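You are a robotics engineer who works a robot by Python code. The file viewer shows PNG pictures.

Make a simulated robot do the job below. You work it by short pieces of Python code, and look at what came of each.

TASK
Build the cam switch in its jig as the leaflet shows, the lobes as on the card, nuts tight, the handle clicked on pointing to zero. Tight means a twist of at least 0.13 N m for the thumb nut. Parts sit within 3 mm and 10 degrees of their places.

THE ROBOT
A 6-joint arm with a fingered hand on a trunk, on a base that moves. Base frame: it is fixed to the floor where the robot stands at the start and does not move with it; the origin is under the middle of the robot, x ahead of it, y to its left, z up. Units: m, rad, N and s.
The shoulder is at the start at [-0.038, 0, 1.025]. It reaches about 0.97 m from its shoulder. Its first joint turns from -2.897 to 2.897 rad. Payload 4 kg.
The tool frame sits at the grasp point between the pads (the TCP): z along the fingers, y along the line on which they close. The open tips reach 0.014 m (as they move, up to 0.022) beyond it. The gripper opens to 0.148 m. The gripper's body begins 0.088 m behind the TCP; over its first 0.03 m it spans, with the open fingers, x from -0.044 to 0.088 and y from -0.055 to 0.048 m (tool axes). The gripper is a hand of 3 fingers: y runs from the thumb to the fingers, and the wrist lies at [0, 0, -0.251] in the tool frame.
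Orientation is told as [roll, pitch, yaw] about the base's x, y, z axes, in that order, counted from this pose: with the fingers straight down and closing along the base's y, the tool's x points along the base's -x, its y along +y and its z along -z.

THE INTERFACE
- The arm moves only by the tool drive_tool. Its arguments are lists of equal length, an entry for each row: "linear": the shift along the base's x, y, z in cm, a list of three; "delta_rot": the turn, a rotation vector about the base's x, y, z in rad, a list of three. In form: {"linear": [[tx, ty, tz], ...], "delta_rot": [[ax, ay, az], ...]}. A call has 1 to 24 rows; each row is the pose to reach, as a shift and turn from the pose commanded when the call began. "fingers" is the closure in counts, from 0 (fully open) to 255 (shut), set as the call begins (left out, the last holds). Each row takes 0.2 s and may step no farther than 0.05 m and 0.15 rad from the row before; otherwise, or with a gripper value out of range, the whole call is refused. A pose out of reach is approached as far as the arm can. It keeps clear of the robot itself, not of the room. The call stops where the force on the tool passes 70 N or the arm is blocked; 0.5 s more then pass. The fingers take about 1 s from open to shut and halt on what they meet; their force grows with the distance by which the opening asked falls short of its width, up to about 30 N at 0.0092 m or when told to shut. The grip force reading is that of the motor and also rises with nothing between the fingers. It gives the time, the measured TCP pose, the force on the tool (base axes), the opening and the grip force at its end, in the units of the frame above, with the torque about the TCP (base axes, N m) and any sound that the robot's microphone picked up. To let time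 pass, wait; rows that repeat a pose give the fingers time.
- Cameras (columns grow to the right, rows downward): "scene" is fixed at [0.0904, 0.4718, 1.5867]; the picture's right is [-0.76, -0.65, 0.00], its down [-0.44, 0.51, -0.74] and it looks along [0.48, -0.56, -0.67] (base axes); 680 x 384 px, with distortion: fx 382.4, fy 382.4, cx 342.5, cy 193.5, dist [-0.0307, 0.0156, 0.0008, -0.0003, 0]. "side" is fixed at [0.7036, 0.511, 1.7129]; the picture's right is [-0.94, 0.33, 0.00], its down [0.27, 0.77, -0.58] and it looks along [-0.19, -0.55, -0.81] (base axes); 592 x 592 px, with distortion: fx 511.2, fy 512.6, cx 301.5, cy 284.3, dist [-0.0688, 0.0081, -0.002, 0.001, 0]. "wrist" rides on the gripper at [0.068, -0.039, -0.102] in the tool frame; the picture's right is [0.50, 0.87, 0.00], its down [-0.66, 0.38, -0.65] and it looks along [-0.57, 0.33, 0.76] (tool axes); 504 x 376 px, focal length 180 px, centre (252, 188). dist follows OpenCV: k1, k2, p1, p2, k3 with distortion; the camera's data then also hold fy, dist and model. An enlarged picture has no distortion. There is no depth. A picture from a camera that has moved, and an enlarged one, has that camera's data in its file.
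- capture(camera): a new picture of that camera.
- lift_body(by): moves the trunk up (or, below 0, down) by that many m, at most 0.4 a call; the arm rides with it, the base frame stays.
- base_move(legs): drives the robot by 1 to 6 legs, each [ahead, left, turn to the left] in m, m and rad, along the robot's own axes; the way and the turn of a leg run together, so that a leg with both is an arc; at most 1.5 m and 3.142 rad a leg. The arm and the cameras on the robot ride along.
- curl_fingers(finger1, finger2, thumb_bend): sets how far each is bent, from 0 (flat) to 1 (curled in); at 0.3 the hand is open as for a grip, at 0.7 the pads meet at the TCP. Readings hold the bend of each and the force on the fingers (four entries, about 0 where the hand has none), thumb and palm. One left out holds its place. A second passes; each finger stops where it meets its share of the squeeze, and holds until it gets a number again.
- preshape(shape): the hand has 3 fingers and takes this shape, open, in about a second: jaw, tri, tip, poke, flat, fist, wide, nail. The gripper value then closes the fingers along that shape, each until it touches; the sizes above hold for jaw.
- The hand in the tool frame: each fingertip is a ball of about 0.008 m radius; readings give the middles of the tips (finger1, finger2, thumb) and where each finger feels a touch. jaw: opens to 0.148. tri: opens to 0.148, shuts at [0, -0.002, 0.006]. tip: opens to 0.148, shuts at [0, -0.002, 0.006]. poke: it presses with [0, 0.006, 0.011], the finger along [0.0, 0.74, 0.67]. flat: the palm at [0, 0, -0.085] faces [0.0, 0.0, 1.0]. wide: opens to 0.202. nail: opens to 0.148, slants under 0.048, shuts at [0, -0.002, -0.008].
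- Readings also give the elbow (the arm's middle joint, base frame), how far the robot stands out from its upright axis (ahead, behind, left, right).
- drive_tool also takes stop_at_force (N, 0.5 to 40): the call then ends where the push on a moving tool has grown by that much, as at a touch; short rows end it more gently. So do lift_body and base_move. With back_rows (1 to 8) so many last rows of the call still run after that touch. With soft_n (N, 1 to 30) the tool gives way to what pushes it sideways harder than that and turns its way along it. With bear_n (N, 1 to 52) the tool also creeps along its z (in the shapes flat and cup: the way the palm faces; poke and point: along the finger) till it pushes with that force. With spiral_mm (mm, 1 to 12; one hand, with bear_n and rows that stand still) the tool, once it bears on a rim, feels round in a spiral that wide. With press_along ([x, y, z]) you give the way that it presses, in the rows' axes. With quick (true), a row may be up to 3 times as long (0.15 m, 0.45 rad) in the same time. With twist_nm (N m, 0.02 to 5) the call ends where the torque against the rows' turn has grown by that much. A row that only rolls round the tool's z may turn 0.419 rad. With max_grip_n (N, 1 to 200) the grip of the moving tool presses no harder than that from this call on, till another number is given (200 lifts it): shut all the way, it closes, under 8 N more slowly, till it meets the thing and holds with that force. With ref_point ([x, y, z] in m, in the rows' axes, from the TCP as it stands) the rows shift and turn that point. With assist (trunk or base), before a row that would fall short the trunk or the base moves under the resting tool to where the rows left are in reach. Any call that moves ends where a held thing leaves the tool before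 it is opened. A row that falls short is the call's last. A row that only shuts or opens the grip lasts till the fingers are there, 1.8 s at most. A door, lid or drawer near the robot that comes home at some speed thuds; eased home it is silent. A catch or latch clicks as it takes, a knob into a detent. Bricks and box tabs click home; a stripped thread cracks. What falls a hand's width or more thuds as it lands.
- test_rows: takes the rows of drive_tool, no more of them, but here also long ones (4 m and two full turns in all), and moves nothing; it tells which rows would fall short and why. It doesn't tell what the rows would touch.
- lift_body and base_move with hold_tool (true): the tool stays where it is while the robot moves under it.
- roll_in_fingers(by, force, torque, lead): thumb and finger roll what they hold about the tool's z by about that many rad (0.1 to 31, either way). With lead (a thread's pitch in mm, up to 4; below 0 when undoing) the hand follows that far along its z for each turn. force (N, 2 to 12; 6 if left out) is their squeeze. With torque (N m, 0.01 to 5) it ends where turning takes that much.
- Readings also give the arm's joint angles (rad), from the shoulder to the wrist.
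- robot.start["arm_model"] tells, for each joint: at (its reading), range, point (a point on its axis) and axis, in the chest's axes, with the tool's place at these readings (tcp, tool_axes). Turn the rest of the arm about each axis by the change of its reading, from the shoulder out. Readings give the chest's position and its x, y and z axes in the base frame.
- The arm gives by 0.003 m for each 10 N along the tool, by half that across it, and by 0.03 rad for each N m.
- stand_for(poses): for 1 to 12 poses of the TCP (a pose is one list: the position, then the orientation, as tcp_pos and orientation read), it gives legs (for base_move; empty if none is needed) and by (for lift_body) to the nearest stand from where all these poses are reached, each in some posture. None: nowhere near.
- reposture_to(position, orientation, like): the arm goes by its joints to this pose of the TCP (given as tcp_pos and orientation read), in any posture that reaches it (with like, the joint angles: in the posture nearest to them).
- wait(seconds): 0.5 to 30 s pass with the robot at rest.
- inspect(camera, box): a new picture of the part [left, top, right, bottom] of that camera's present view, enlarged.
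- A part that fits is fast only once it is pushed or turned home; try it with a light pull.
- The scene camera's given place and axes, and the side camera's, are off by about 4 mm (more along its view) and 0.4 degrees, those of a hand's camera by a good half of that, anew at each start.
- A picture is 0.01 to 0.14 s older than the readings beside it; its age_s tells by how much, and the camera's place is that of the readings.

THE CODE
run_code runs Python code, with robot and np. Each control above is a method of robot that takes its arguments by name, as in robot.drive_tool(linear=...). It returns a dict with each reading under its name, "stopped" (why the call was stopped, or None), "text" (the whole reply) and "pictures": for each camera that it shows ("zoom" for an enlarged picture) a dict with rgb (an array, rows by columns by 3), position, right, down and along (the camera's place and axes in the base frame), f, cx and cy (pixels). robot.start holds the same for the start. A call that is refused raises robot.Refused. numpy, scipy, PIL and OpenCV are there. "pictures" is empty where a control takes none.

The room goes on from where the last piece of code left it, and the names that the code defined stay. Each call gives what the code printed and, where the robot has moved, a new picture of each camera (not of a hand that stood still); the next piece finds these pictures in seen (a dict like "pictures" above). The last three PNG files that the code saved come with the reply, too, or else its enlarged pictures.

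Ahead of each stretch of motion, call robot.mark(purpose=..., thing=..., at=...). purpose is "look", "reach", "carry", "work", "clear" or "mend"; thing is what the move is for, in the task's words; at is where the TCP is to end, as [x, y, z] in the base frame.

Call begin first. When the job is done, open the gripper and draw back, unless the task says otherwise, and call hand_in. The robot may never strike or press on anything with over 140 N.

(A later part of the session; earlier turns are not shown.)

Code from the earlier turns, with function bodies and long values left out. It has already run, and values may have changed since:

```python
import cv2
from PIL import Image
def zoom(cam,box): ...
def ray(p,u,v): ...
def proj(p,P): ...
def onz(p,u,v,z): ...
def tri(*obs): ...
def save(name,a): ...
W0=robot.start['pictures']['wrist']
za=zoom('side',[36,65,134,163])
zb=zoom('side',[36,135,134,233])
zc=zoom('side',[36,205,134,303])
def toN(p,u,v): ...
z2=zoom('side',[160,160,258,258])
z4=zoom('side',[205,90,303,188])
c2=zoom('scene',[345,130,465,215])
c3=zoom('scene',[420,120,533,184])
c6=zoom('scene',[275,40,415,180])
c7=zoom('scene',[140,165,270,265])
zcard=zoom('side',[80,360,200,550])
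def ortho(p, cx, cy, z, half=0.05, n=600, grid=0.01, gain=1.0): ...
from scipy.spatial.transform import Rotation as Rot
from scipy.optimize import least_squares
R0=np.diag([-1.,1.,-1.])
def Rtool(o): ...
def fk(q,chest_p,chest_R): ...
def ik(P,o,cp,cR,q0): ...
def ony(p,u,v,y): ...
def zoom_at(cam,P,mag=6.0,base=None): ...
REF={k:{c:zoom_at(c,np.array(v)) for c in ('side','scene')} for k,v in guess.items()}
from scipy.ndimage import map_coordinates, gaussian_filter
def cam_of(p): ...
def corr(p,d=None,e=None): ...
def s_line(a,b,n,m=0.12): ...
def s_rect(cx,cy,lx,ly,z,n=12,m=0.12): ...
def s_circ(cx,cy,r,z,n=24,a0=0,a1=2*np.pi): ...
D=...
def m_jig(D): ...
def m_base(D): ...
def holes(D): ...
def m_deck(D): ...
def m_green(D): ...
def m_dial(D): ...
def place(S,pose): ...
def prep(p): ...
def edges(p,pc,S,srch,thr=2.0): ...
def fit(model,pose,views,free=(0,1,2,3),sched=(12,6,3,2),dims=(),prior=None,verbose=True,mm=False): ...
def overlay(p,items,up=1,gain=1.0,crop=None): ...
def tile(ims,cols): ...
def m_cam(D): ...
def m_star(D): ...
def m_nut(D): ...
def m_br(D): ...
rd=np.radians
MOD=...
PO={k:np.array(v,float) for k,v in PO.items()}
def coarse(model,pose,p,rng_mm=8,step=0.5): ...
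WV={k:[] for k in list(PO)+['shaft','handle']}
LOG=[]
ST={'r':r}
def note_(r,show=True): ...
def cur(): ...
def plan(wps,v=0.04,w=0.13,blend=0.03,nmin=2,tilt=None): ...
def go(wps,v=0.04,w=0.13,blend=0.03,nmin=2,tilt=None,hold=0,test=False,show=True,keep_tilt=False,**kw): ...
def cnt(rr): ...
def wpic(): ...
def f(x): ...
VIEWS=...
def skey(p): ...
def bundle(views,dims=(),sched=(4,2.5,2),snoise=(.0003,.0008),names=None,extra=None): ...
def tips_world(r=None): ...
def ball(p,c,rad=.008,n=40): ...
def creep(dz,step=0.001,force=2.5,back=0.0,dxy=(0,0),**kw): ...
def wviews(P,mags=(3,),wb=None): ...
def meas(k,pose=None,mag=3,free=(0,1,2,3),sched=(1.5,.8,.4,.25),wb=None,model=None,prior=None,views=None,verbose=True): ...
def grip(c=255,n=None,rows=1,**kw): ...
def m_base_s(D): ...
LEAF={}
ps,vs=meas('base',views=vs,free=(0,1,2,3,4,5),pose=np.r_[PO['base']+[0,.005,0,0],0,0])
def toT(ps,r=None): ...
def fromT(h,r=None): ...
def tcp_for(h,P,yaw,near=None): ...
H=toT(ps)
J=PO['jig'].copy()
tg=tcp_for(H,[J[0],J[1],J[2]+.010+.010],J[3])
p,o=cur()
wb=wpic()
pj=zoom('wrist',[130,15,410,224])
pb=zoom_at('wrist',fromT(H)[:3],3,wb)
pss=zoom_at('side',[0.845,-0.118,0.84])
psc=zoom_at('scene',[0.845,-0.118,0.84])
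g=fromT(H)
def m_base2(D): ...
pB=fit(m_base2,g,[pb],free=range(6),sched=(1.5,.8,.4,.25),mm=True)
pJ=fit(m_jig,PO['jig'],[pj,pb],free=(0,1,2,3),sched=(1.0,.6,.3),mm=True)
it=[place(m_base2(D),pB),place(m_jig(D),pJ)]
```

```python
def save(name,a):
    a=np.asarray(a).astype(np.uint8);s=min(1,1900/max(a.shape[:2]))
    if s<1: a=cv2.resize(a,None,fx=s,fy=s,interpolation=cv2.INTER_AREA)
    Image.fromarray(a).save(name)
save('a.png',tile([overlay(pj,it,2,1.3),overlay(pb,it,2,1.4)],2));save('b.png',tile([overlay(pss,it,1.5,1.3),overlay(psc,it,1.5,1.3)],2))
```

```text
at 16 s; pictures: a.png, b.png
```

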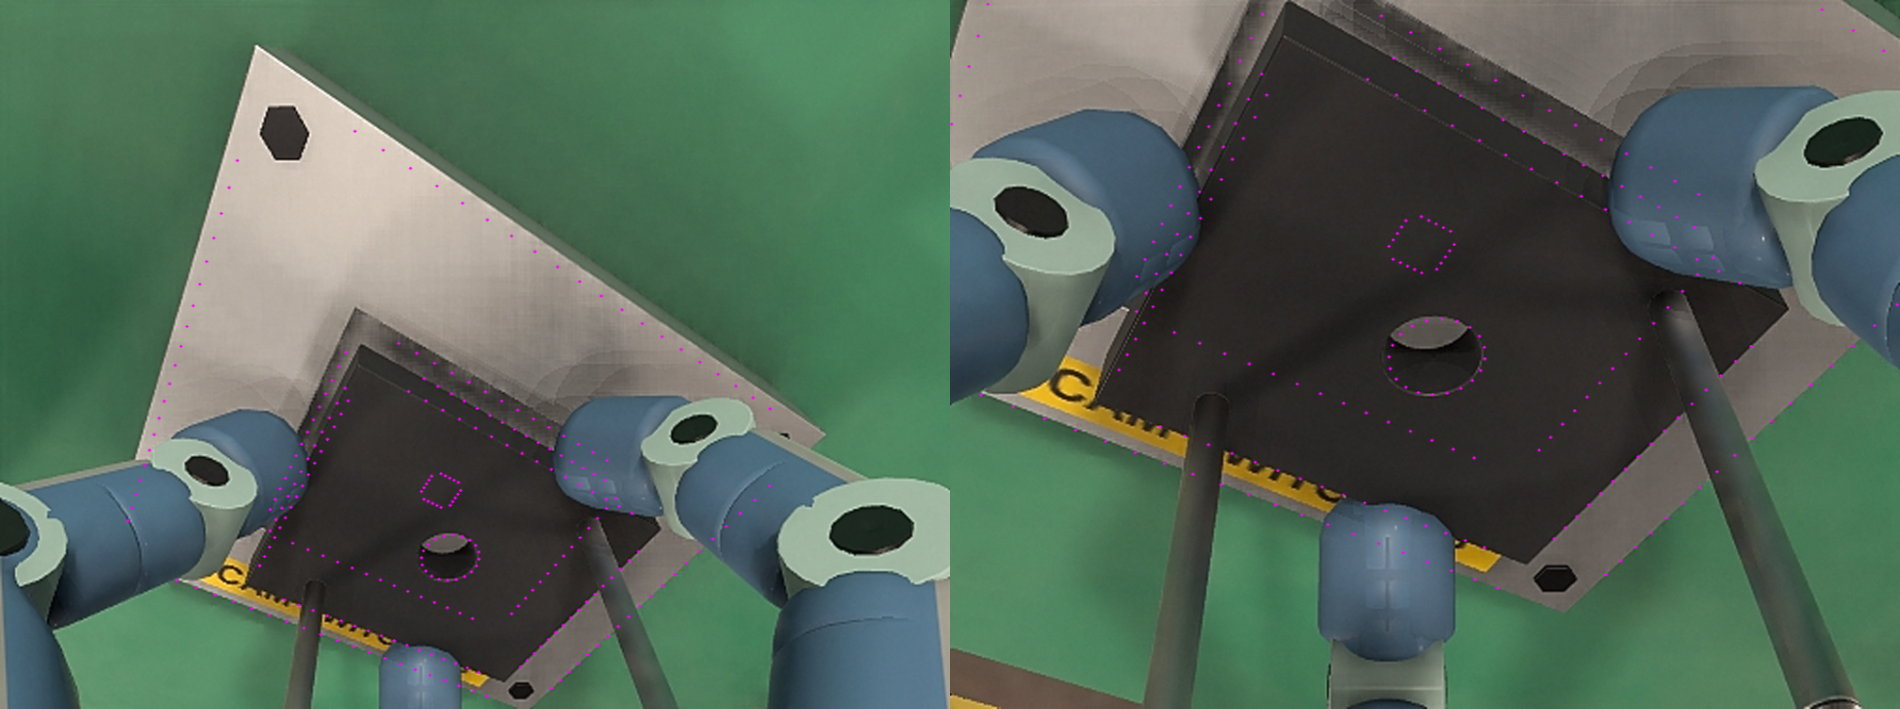

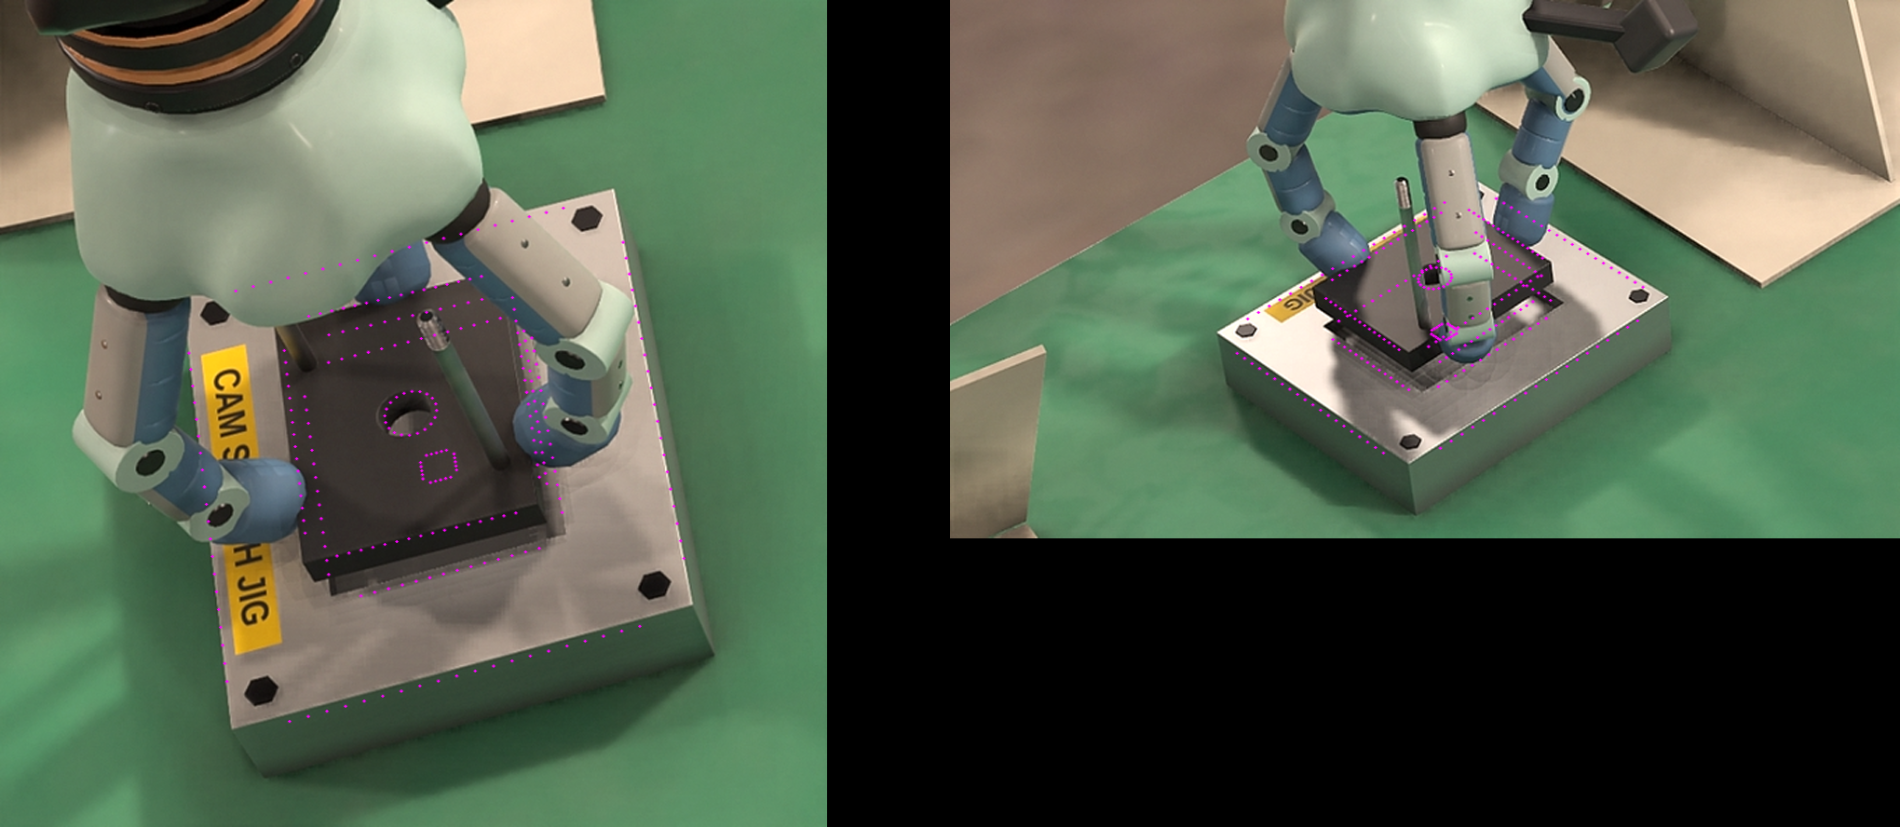

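```python
def pfit(pose,obs,free=(0,1,2,3)):
    pose=np.array(pose,float);free=list(free)
    def f(x):
        ps=pose.copy();ps[free]=x
        return np.concatenate([proj(corr(p),place(np.r_[X,1,0,0][None],ps)[:,:3])[0]-uv for p,X,uv in obs])
    s=least_squares(f,pose[free],x_scale=1e-3);pose[free]=s.x;print('pfit',pose[:3].round(4),np.degrees(pose[3:]).round(2),s.fun.round(1));return pose
def s_poly(V,z,n=3,m=.25): return np.vstack([s_line([*V[i],z],[*V[(i+1)%len(V)],z],n,m) for i in range(len(V))])
D.update(jx=.110,jy=.130,px=.057,py=.071,box=.047,boy=.057,bor=.0041,boz=.0008,w=.056,bx=.056,by=.070,studh=.066,tipr=.0015)
def m_jig(D):
    S=[s_rect(0,0,D['jx'],D['jy'],0,24,.04),s_rect(0,0,D['px'],D['py'],0,14,.06),s_rect(0,0,D['jh'],D['jh'],-D['pd'],5,.2)]
    a=np.arange(6)*np.pi/3
    for sx in(1,-1):
        for sy in(1,-1): S.append(s_poly(np.c_[sx*D['box']+D['bor']*np.cos(a),sy*D['boy']+D['bor']*np.sin(a)],D['boz'],2,.3))
    return np.vstack(S)
MOD['jig']=m_jig
pJ=pfit(PO['jig'],[(pj,[-.055,-.065,0],(136.3,23.9)),(pj,[-.055,.065,0],(437.1,230.2)),(pj,[-.0285,-.0355,0],(188.3,163.9)),(pb,[.055,.065,0],(326.8,324.1))])
pJ,dd=fit(m_jig,pJ,[pj,pb],sched=(.6,.4,.3),mm=True,dims=('box','boy','bor','boz'))
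fit(m_jig,PO['jig'],[REF['jig']['side'],REF['jig']['scene']],sched=(1,.6),mm=True,dims=('box','boy','bor','boz'))
pt=[zoom_at('wrist',place(np.array([[sx*.021,-sx*.021,.066,1,0,0]]),pB)[0,:3],6,wb) for sx in (1,-1)]
save('a.png',tile([overlay(pj,[place(m_jig(dd),pJ)],1.5,1.3),overlay(pb,[place(m_jig(dd),pJ)],1.5,1.4)]+[overlay(p,[place(m_base_s(D),pB)],1.5) for p in pt],2))
```

```text
pfit [ 0.8432 -0.1189  0.8269] [-1.41] [-0.5  0.4  0.6 -0.3  0.8 -0.2 -0.8 -0. ]
pose [ 0.8431 -0.119   0.8273] yaw [-1.47] n 195 inl 0.94 med 0.43 {'box': np.float64(0.04712), 'boy': np.float64(0.05714), 'bor': np.float64(0.0041), 'boz': np.float64(0.00059)}
pose [ 0.8451 -0.1175  0.8273] yaw [-1.47] n 438 inl 0.94 med 0.56 {'box': np.float64(0.04711), 'boy': np.float64(0.05717), 'bor': np.float64(0.00419), 'boz': np.float64(0.00061)}
at 16 s; pictures: a.png
```

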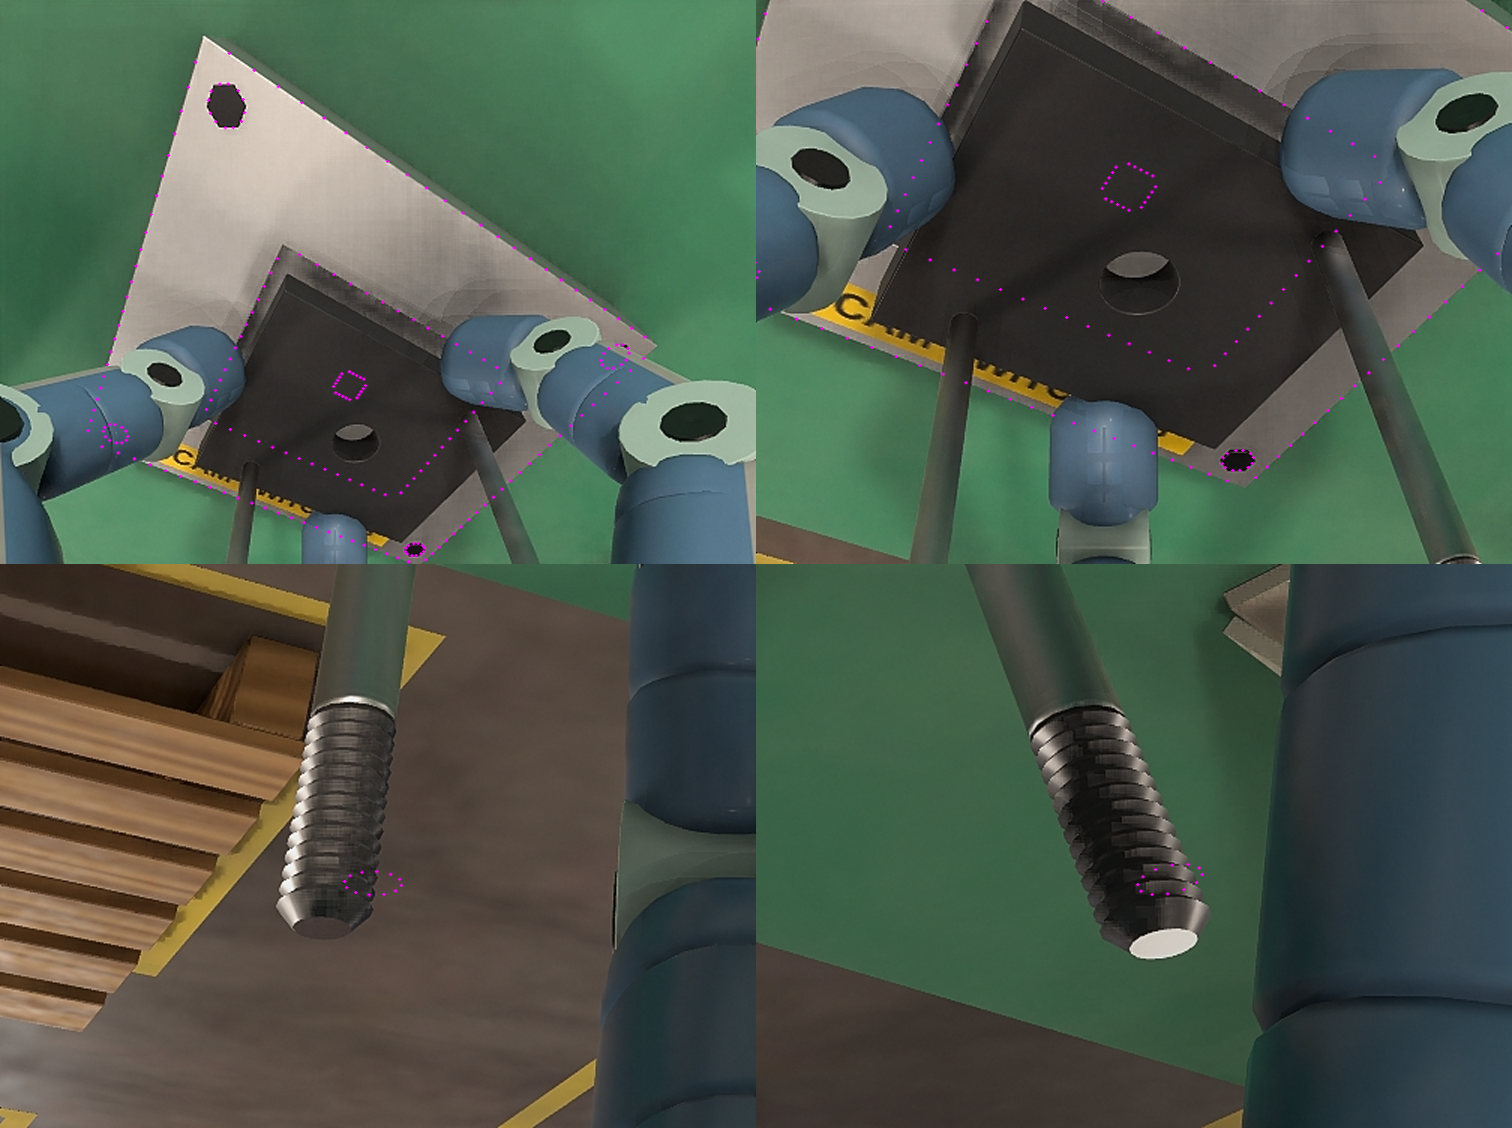

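```python
D.update(box=.0471,boy=.0571,bor=.00415,boz=.0006)
for sh in (.066,.067,.068):
    g=pfit(pB,[(pb,[-.028,-.035,0],(176.7,19.3)),(pb,[-.028,.035,0],(444.7,162.7)),(pb,[.028,.035,0],(306.7,299.3)),(pb,[.028,-.035,0],(77.3,212)),(pb,[-.028,-.035,-.01],(178,.7)),(pt[0],[.021,-.021,sh],(214.7,241.3)),(pt[1],[-.021,.021,sh],(271.3,252.7))],free=range(6))
def m_base3(D): return np.vstack([m_base_s(D),s_line([-.028,-.03,-.01],[-.028,.03,-.01],16)])
D['studh']=.067
g=pfit(pB,[(pb,[-.028,-.035,0],(176.7,19.3)),(pb,[-.028,.035,0],(444.7,162.7)),(pb,[.028,.035,0],(306.7,299.3)),(pb,[.028,-.035,0],(77.3,212)),(pb,[-.028,-.035,-.01],(178,.7)),(pt[0],[.021,-.021,.067],(214.7,241.3)),(pt[1],[-.021,.021,.067],(271.3,252.7))],free=range(6))
pB,dd=fit(m_base3,g,[pb]+pt,free=range(6),sched=(4,3,2),dims=('studh','tipr'))
save('a.png',tile([overlay(p,[place(m_base3(dd),pB)],1.5,1.5) for p in [pb]+pt],2))
```

```text
pfit [ 0.8441 -0.1176  0.8487] [-2.17 -1.95  0.9 ] [-1.3 -0.9  4.1  2.6  0.   1.7 -3.7  3.  -0.3 -2.5  1.7 -0.8 -1.1 -0.1]
pfit [ 0.8445 -0.1173  0.8478] [-2.06 -1.61  0.51] [-0.8 -1.   2.6  1.6  0.2  1.2 -2.1  2.1  0.3 -1.9  1.1 -0.  -1.  -0.3]
pfit [ 0.8449 -0.117   0.8468] [-1.95 -1.29  0.14] [-0.2 -1.   1.2  0.7  0.3  0.7 -0.6  1.3  1.  -1.3  0.5  0.7 -1.  -0.6]
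pfit [ 0.8445 -0.1173  0.8478] [-2.06 -1.61  0.51] [-0.8 -1.   2.6  1.6  0.2  1.2 -2.1  2.1  0.3 -1.9  1.1 -0.  -1.  -0.3]
pose [ 0.8448 -0.1172  0.847 ] yaw [-2.3  -1.54  0.21] n 114 inl 0.84 med 0.68 {'studh': np.float64(0.06784), 'tipr': np.float64(0.00148)}
at 16 s; pictures: a.png
```

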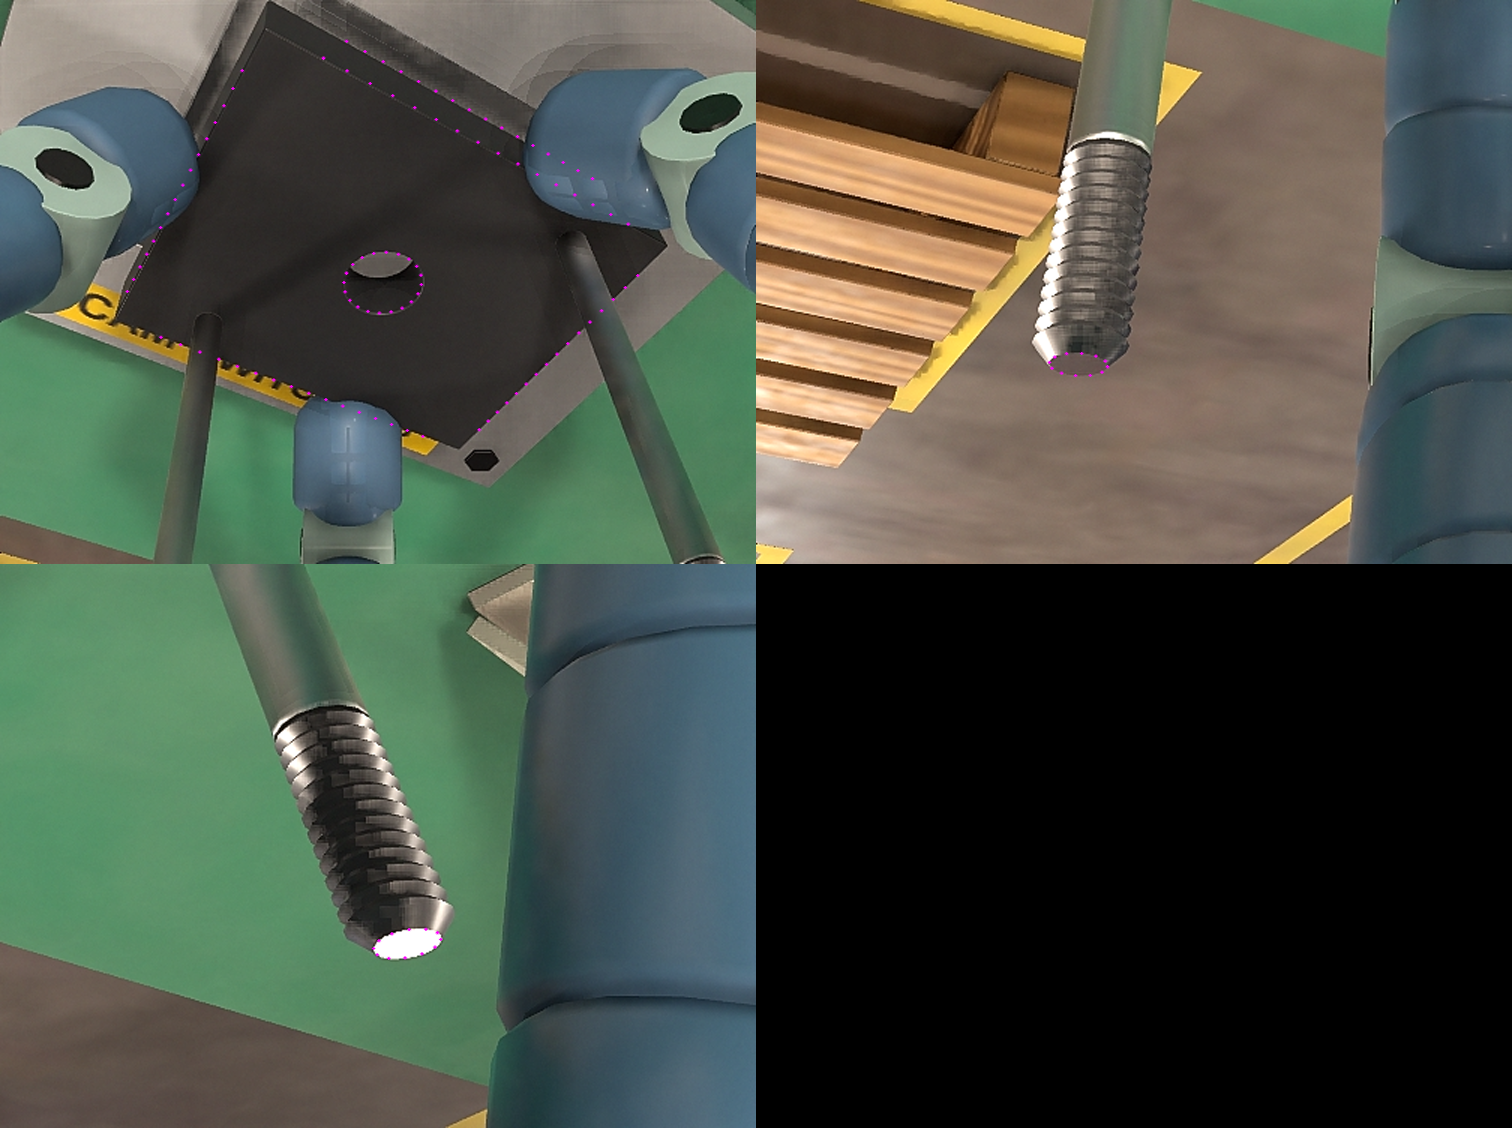

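```python
D['studh']=.068
pB=fit(m_base3,g,[pb]+pt,free=range(6),sched=(5,3,2))
pB2=fit(m_base_s,pB+[.002,.0014,0,0,0,0],[pss,psc],free=range(4),sched=(1.0,.6),mm=True)
VIEWS+=[('jig',pj),('jig',pb)]
H=toT(pB);print('in hand',(H[0]*1e3).round(2),np.degrees(H[1].as_euler('xyz')).round(2))
def tool_for(h,P,yaw):
    # full tool pose that puts the held part level at P with that yaw
    Rt=Rot.from_euler('z',yaw)*h[1].inv();y=Rt.as_euler('xyz')[2];near=cur()[1][2];y+=2*np.pi*round((near-y)/(2*np.pi))
    return np.r_[np.array(P)-Rt.apply(h[0]),y],(Rt*Rot.from_euler('z',-y)).as_rotvec()
tg,tl=tool_for(H,[pJ[0],pJ[1],pJ[2]+.010+.003],pJ[3]);print(tg,np.degrees(tl))
r=go([tg],tilt=tl,v=0.003,w=0.01,nmin=4,hold=1)
print('err mm',((np.array(r['tcp_pos'])-tg[:3])*1e3).round(2))
def look_base():
    wb=wpic();g=fromT(H);pj=zoom('wrist',[130,10,420,226]);pb=zoom_at('wrist',g[:3]+[0,0,-.003],2.8,wb)
    pt=[zoom_at('wrist',place(np.array([[sx*.021,-sx*.021,.068,1,0,0]]),g)[0,:3],6,wb) for sx in (1,-1)]
    b=fit(m_base3,g,[pb]+pt,free=range(6),sched=(.6,.4,.25,.15),mm=True);j=fit(m_jig,pJ,[pj,pb],sched=(1.0,.6,.3,.2),mm=True)
    bot=place(np.array([[0,0,-.01,1,0,0]]),b)[0,:3]
    print('bottom - pocket mm',((bot-j[:3])*1e3).round(2),'dyaw',np.degrees(b[3]-j[3]).round(2))
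    save('a.png',tile([overlay(p,[place(m_base3(D),b),place(m_jig(D),j)],1.5,1.5) for p in [pj,pb]+pt],2));return b,j,pj
pB,pJ,pj=look_base()
```

```text
pose [ 0.845  -0.1172  0.8469] yaw [-2.04 -1.29  0.66] n 92 inl 0.77 med 0.64 {}
pose [ 0.8469 -0.1155  0.8468] yaw [-2.2  -1.29  0.66] n 154 inl 0.73 med 1.09 {}
in hand [-1.31  4.94 -3.67] [-1.14  0.67  0.31]
[ 0.84423557 -0.12403796  0.84391133 -0.03126395] [ 1.12165552 -0.69756599  0.00660457]
t 16.9 tcp [0.8438, -0.1244, 0.8436] rpy [ 1.09 -0.74 -1.83] F [0.2, -0.8, -1.1] M [0.0, -0.02, -0.01] w 0.0588 gf 12.7 ff [11.7, 11.9, 0.0, 0.1, 5.5, 0.0] 
  tips [[0.0334, 0.0203, 0.0063], [-0.033, 0.0199, 0.0064], [0.0007, -0.0322, 0.0057]] q [0.002, 0.915, 0.0, 1.192, 0.024, 0.887, -1.553] STOP: None
  >> touch: [[0.0286, 0.0201, 0.0054], [-0.0271, 0.0197, 0.0065], [-0.0001, -0.0274, 0.0044]] | joints allow a turn about the tool's z of: [4.538, -1.396]
err mm [-0.44 -0.36 -0.31]
pose [ 0.8428 -0.1191  0.8398] yaw [-1.6  -0.1   0.06] n 47 inl 0.7 med 0.72 {}
pose [ 0.8424 -0.1181  0.8272] yaw [-1.44] n 160 inl 0.84 med 0.3 {}
bottom - pocket mm [ 0.39 -1.02  2.61] dyaw -0.16
at 17 s; pictures: scene, wrist, side, a.png
```

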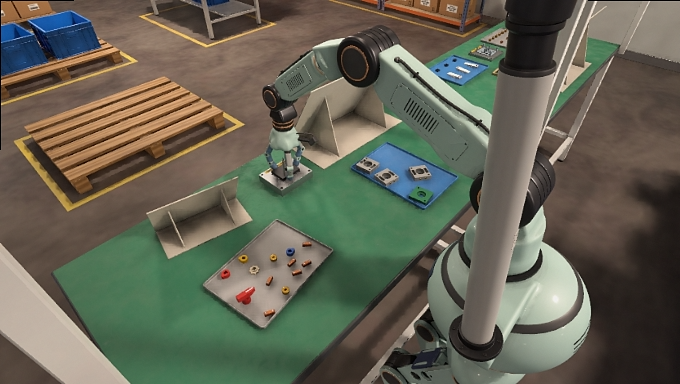

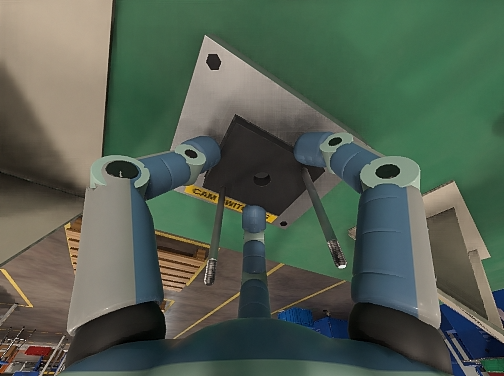

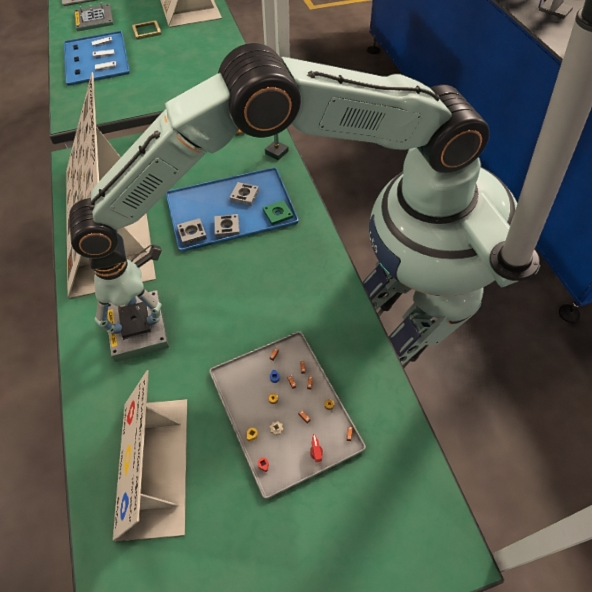

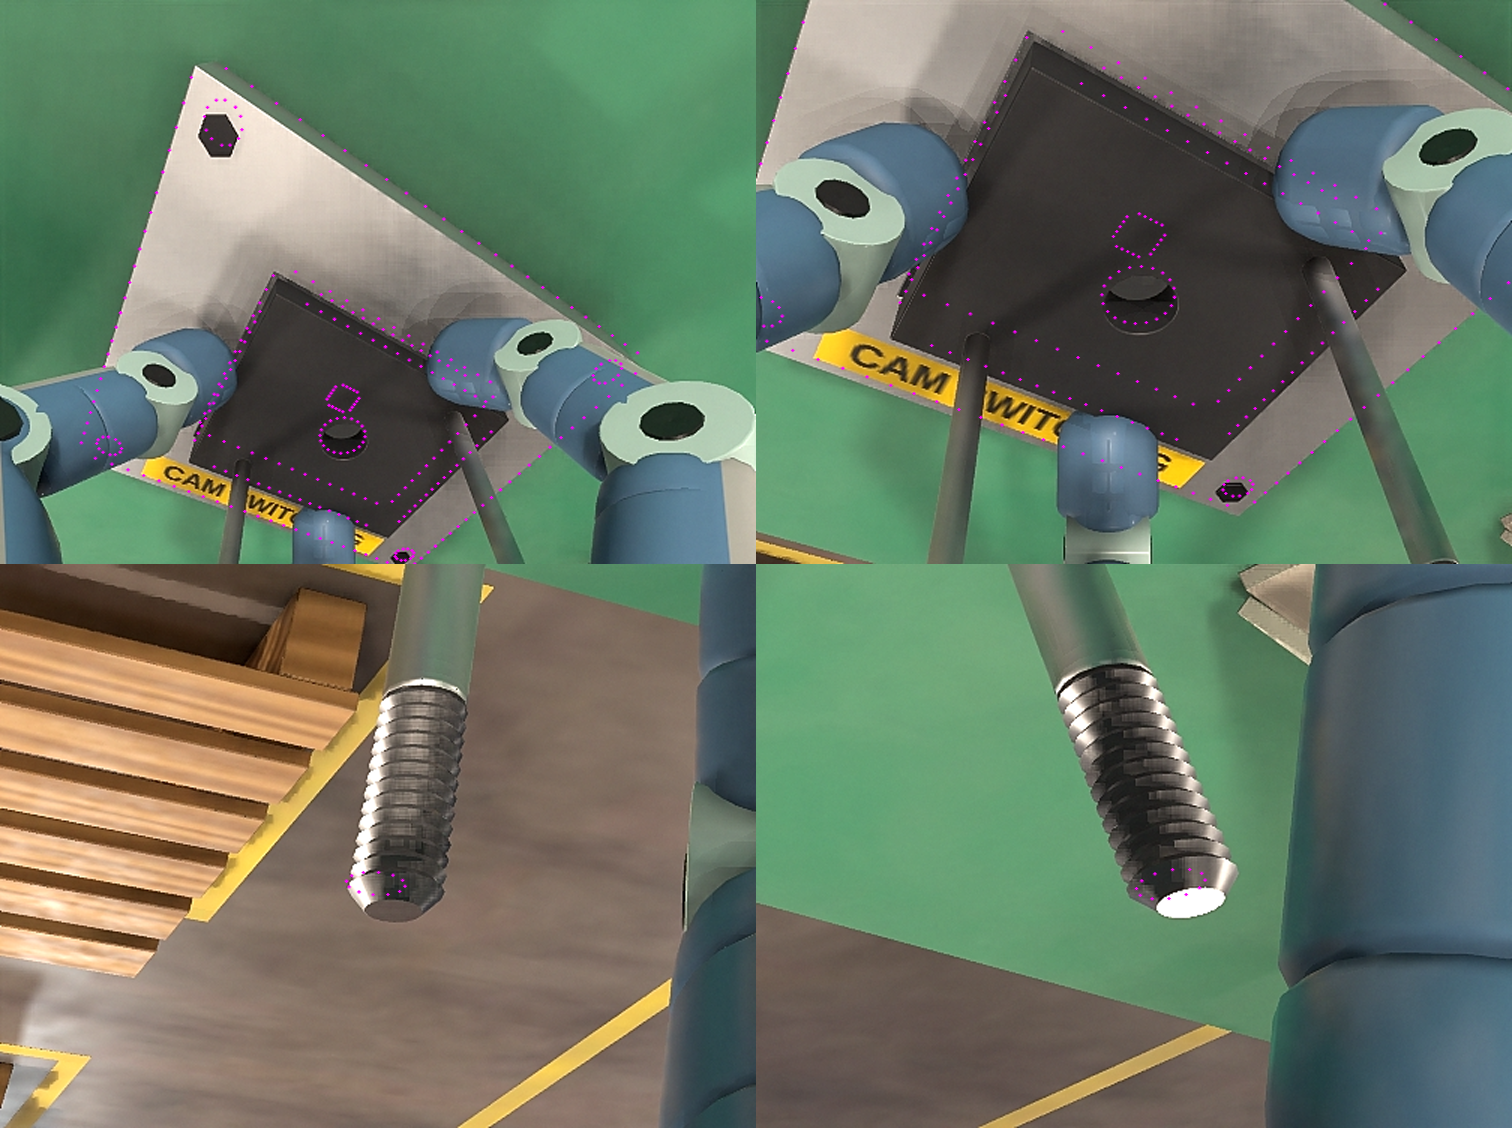

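```python
def camR(p):
    R=np.stack([p['right'],p['down'],p['along']],1);U,_,Vt=np.linalg.svd(R);return U@Vt
Rs0=Rot.from_euler('xyz',robot.start['orientation'])
MR=Rs0.inv()*Rot.from_matrix(camR(W0));MP=Rs0.inv().apply(W0['position']-np.array(robot.start['tcp_pos']));print(MP,(R0.T@MR.as_matrix()).round(4))
def tcp_of(p):
    Rt=Rot.from_matrix(camR(p))*MR.inv();return {'tcp_pos':p['position']-Rt.apply(MP),'orientation':Rt.as_euler('xyz')}
for p in (pb,pj,seen['wrist']):
    t=tcp_of(p);print(t['tcp_pos'].round(4),np.degrees(t['orientation']).round(2),p['age_s'])
c=robot.capture(camera='wrist');print(c['text']);t=tcp_of(c['pictures']['wrist']);print(t['tcp_pos'].round(4),np.degrees(t['orientation']).round(2))
print([(l['tcp_pos'],l['orientation']) for l in LOG[-2:]])
```

```text
[-0.06821993 -0.04063632  0.10103183] [[ 5.007e-01 -6.545e-01 -5.665e-01]
 [ 8.656e-01  3.791e-01  3.271e-01]
 [ 7.000e-04 -6.542e-01  7.564e-01]]
[ 0.8455 -0.1231  0.8509] [-0.07  0.14 -2.35] 0.037
[ 0.8447 -0.1242  0.8444] [ 1.12 -0.69 -1.9 ] 0.045
[ 0.8447 -0.1242  0.8444] [ 1.12 -0.69 -1.9 ] 0.045
taken
[ 0.8447 -0.1242  0.8444] [ 1.12 -0.69 -1.9 ]
[([0.8461, -0.1222, 0.8506], [-0.003, -0.001, -0.041]), ([0.8438, -0.1244, 0.8436], [0.019, -0.013, -0.032])]
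at 17 s; pictures: none, as the robot has not moved
```

```python
MNT=[]
def addmnt(p,r):
    Rt=Rot.from_euler('xyz',r['orientation']);MNT.append(np.r_[Rt.inv().apply(p['position']-np.array(r['tcp_pos'])),(Rt.inv()*Rot.from_matrix(camR(p))*MR.inv()).as_rotvec()])
addmnt(W0,robot.start);addmnt(WV['base'][1],LOG[0]);addmnt(VIEWS[-3][1],LOG[2]);addmnt(VIEWS[-1][1],LOG[-2]);addmnt(pj,LOG[-1])
print((np.array(MNT)*1e3).round(1));MP=np.array(MNT)[:,:3].mean(0)
def grads(p):
    if '_g' not in p:
        F=prep(p);Fs=np.stack([gaussian_filter(F[c],0.9) for c in range(3)]);gy,gx=np.gradient(Fs,axis=(1,2))
        p['_g']=np.stack([(gx*gx).sum(0),(gx*gy).sum(0),(gy*gy).sum(0)],-1)
    return p['_g']
def coarse3(model,pose,views,rng_=(2.4,2.4,1.8),step=.3,yaws=(0,),cap=6.):
    pose=np.array(pose,float);g=[np.arange(-a,a+1e-6,step)*1e-3 if a>0 else np.zeros(1) for a in rng_];T=np.stack(np.meshgrid(*g,indexing='ij'),-1).reshape(-1,3);best=(-1,)
    for dy in yaws:
        ps=pose.copy();ps[3]+=rd(dy);S=place(model(D),ps);sc=np.zeros(len(T))
        for p in views:
            pc=corr(p);G=grads(p);h,w=G.shape[:2];uv=proj(pc,S[:,:3]);m=(uv[:,0]>-20)&(uv[:,0]<w+20)&(uv[:,1]>-20)&(uv[:,1]<h+20)&((S[:,:3]-pc['position'])@pc['along']>.01)
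            if not m.any(): continue
            s=S[m];uv=uv[m];Jm=np.stack([(proj(pc,s[:,:3]+1e-4*e)-uv)/1e-4 for e in np.eye(3)],-1)
            t=np.einsum('nij,nj->ni',Jm,s[:,3:]);t/=np.linalg.norm(t,axis=1)[:,None];n=np.c_[-t[:,1],t[:,0]]
            Q=uv[None]+np.einsum('nij,tj->tni',Jm,T);u=np.floor(Q[...,0]).astype(int);v=np.floor(Q[...,1]).astype(int);ok=(u>=0)&(u<w)&(v>=0)&(v<h)
            A=G[np.clip(v,0,h-1),np.clip(u,0,w-1)];gn=A[...,0]*n[:,0]**2+2*A[...,1]*n[:,0]*n[:,1]+A[...,2]*n[:,1]**2;gt=A[...,0]+A[...,2]-gn
            e=np.clip(np.sqrt(np.maximum(gn,0))-np.sqrt(np.maximum(gt,0)),0,None);sc+=(np.tanh(e/cap)*ok).sum(1)
        i=sc.argmax()
        if sc[i]>best[0]: ps[:3]+=T[i];best=(sc[i],ps)
    return best[1]
def find(model,pose,views,free=(0,1,2,3),rng_=(2.4,2.4,1.8),yaws=(0,),sched=(.5,.3,.2),prior=None,step=.3,**kw):
    return fit(model,coarse3(model,pose,views,rng_,step,yaws),views,free=free,sched=sched,mm=True,prior=prior,**kw)
H=toT(np.array([0.845,-0.1172,0.8469,*rd([-2.1,-1.35,0.3])]),tcp_of(VIEWS[-1][1]))
def look_base():
    global H
    wb=wpic();g=fromT(H,tcp_of(wb));pj=zoom('wrist',[130,10,420,226]);pb=zoom_at('wrist',g[:3]+[0,0,-.003],2.8,wb)
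    pt=[zoom_at('wrist',place(np.array([[sx*.021,-sx*.021,.068,1,0,0]]),g)[0,:3],6,wb) for sx in (1,-1)]
    b=find(m_base3,g,[pb]+pt,free=range(6),rng_=(1,1,1),step=.2,sched=(.5,.4,.25,.15));j=find(m_jig,PO['jig']+[-.001,-.001,0,0],[pj,pb])
    bot=place(np.array([[0,0,-.01,1,0,0]]),b)[0,:3];H=toT(b,tcp_of(wb))
    print('bottom - pocket mm',((bot-j[:3])*1e3).round(2),'dyaw',np.degrees(b[3]-j[3]).round(2))
    save('a.png',tile([overlay(p,[place(m_base3(D),b),place(m_jig(D),j)],1.5,1.5) for p in [pj,pb]+pt],2));return b,j,pj
pB,pJ,pj=look_base()
```

```text
[[-68.2 -40.6 101.    0.    0.    0. ]
 [-68.9 -39.9 101.   -1.2   0.5   0.4]
 [-67.6 -39.8 101.2  -0.2   1.2  -0.6]
 [-68.5 -41.7 101.4   1.8   3.4  -0. ]
 [-67.3 -40.4 101.9   0.6   0.9  -1.1]]
pose [ 0.844  -0.118   0.8406] yaw [-1.82 -0.29 -0.68] n 114 inl 0.91 med 0.5 {}
pose [ 0.8448 -0.1182  0.8273] yaw [-1.46] n 200 inl 0.88 med 0.36 {}
bottom - pocket mm [-0.76  0.14  3.29] dyaw -0.36
at 17 s; pictures: a.png
```

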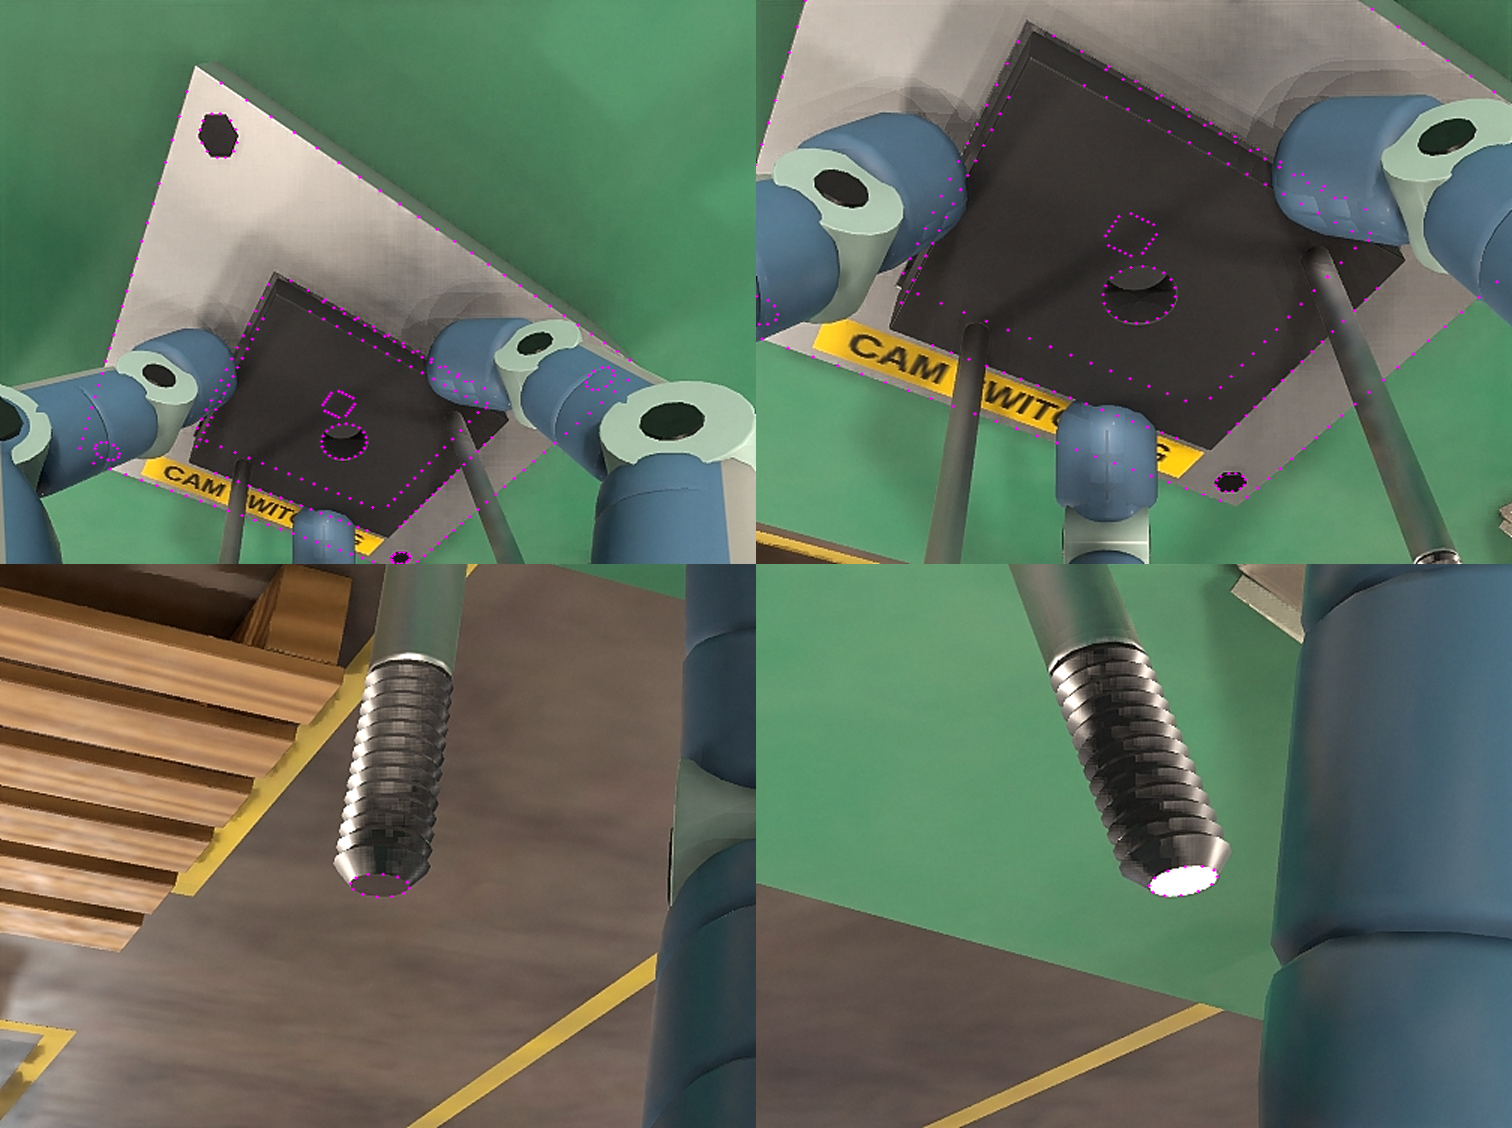

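```python
def rel(d,rot=(0,0,0),ref=None,n=3,down=0,step=.001,hold=0,back=0,show=True,**kw):
    # shift d (m) and turn rot about the point ref (base frame) in n rows, then sink by 'down' in steps
    d=np.array(d,float);rot=np.array(rot,float);p,_=cur();a=np.zeros(3) if ref is None else p-np.array(ref)
    L=[];Rr=[]
    for i in range(n):
        u=(i+1)/n;L.append(d*u+Rot.from_rotvec(rot*u).apply(a)-a);Rr.append(rot*u)
    if n==0: L0,R0_=np.zeros(3),np.zeros(3)
    else: L0,R0_=L[-1],Rr[-1]
    m=int(np.ceil(abs(down)/step-1e-6))
    for i in range(m): L.append(L0+[0,0,-down*(i+1)/m]);Rr.append(R0_)
    for i in range(hold): L.append(L[-1]);Rr.append(Rr[-1])
    if back: L.append(L[-1]+[0,0,back]);Rr.append(Rr[-1]);kw['back_rows']=1
    if 'yaw' in ST: ST['yaw']+=rot[2]
    return note_(robot.drive_tool(linear=(np.array(L)*100).tolist(),delta_rot=np.array(Rr).tolist(),**kw),show)
bot=place(np.array([[0,0,-.01,1,0,0]]),pB)[0,:3]
r=rel([pJ[0]-bot[0],pJ[1]-bot[1],-.0005],[-pB[4],-pB[5],pJ[3]-pB[3]],ref=bot,n=2,down=.005,step=.0007,stop_at_force=2.5,max_grip_n=6)
pB,pJ,pj=look_base()
```

```text
t 19.0 tcp [0.8454, -0.1258, 0.8411] rpy [ 1.32  0.06 -1.38] F [-1.3, -0.4, 0.7] M [-0.06, -0.02, -0.01] w 0.0587 gf 6.5 ff [6.1, 6.3, 0.1, 0.1, 1.8, 0.0] 
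  tips [[0.0333, 0.0193, 0.0062], [-0.0334, 0.0198, 0.0067], [0.0006, -0.0349, 0.0066]] q [0.003, 0.934, 0.0, 1.159, 0.03, 0.918, -1.566] STOP: stopped in row 8: the force on the tool changed by as much as was asked; the commanded pose now lies on the row's line, as far along as the tool got
  >> touch: [[0.0285, 0.02, 0.0051], [-0.0278, 0.0203, 0.0065], [0.0002, -0.0319, 0.0089]] | joints allow a turn about the tool's z of: [4.538, -1.396] | stopped in row 8: the force on the tool changed by as much as was asked; the commanded pose now lies on the row's line, as far along as the tool got
pose [ 0.8435 -0.1191  0.838 ] yaw [-0.8  0.5  0. ] n 115 inl 0.96 med 0.41 {}
pose [ 0.8434 -0.119   0.8276] yaw [-1.47] n 207 inl 0.85 med 0.77 {}
bottom - pocket mm [ 0.12 -0.01  0.4 ] dyaw 0.67
at 19 s; pictures: scene, wrist, side, a.png
```

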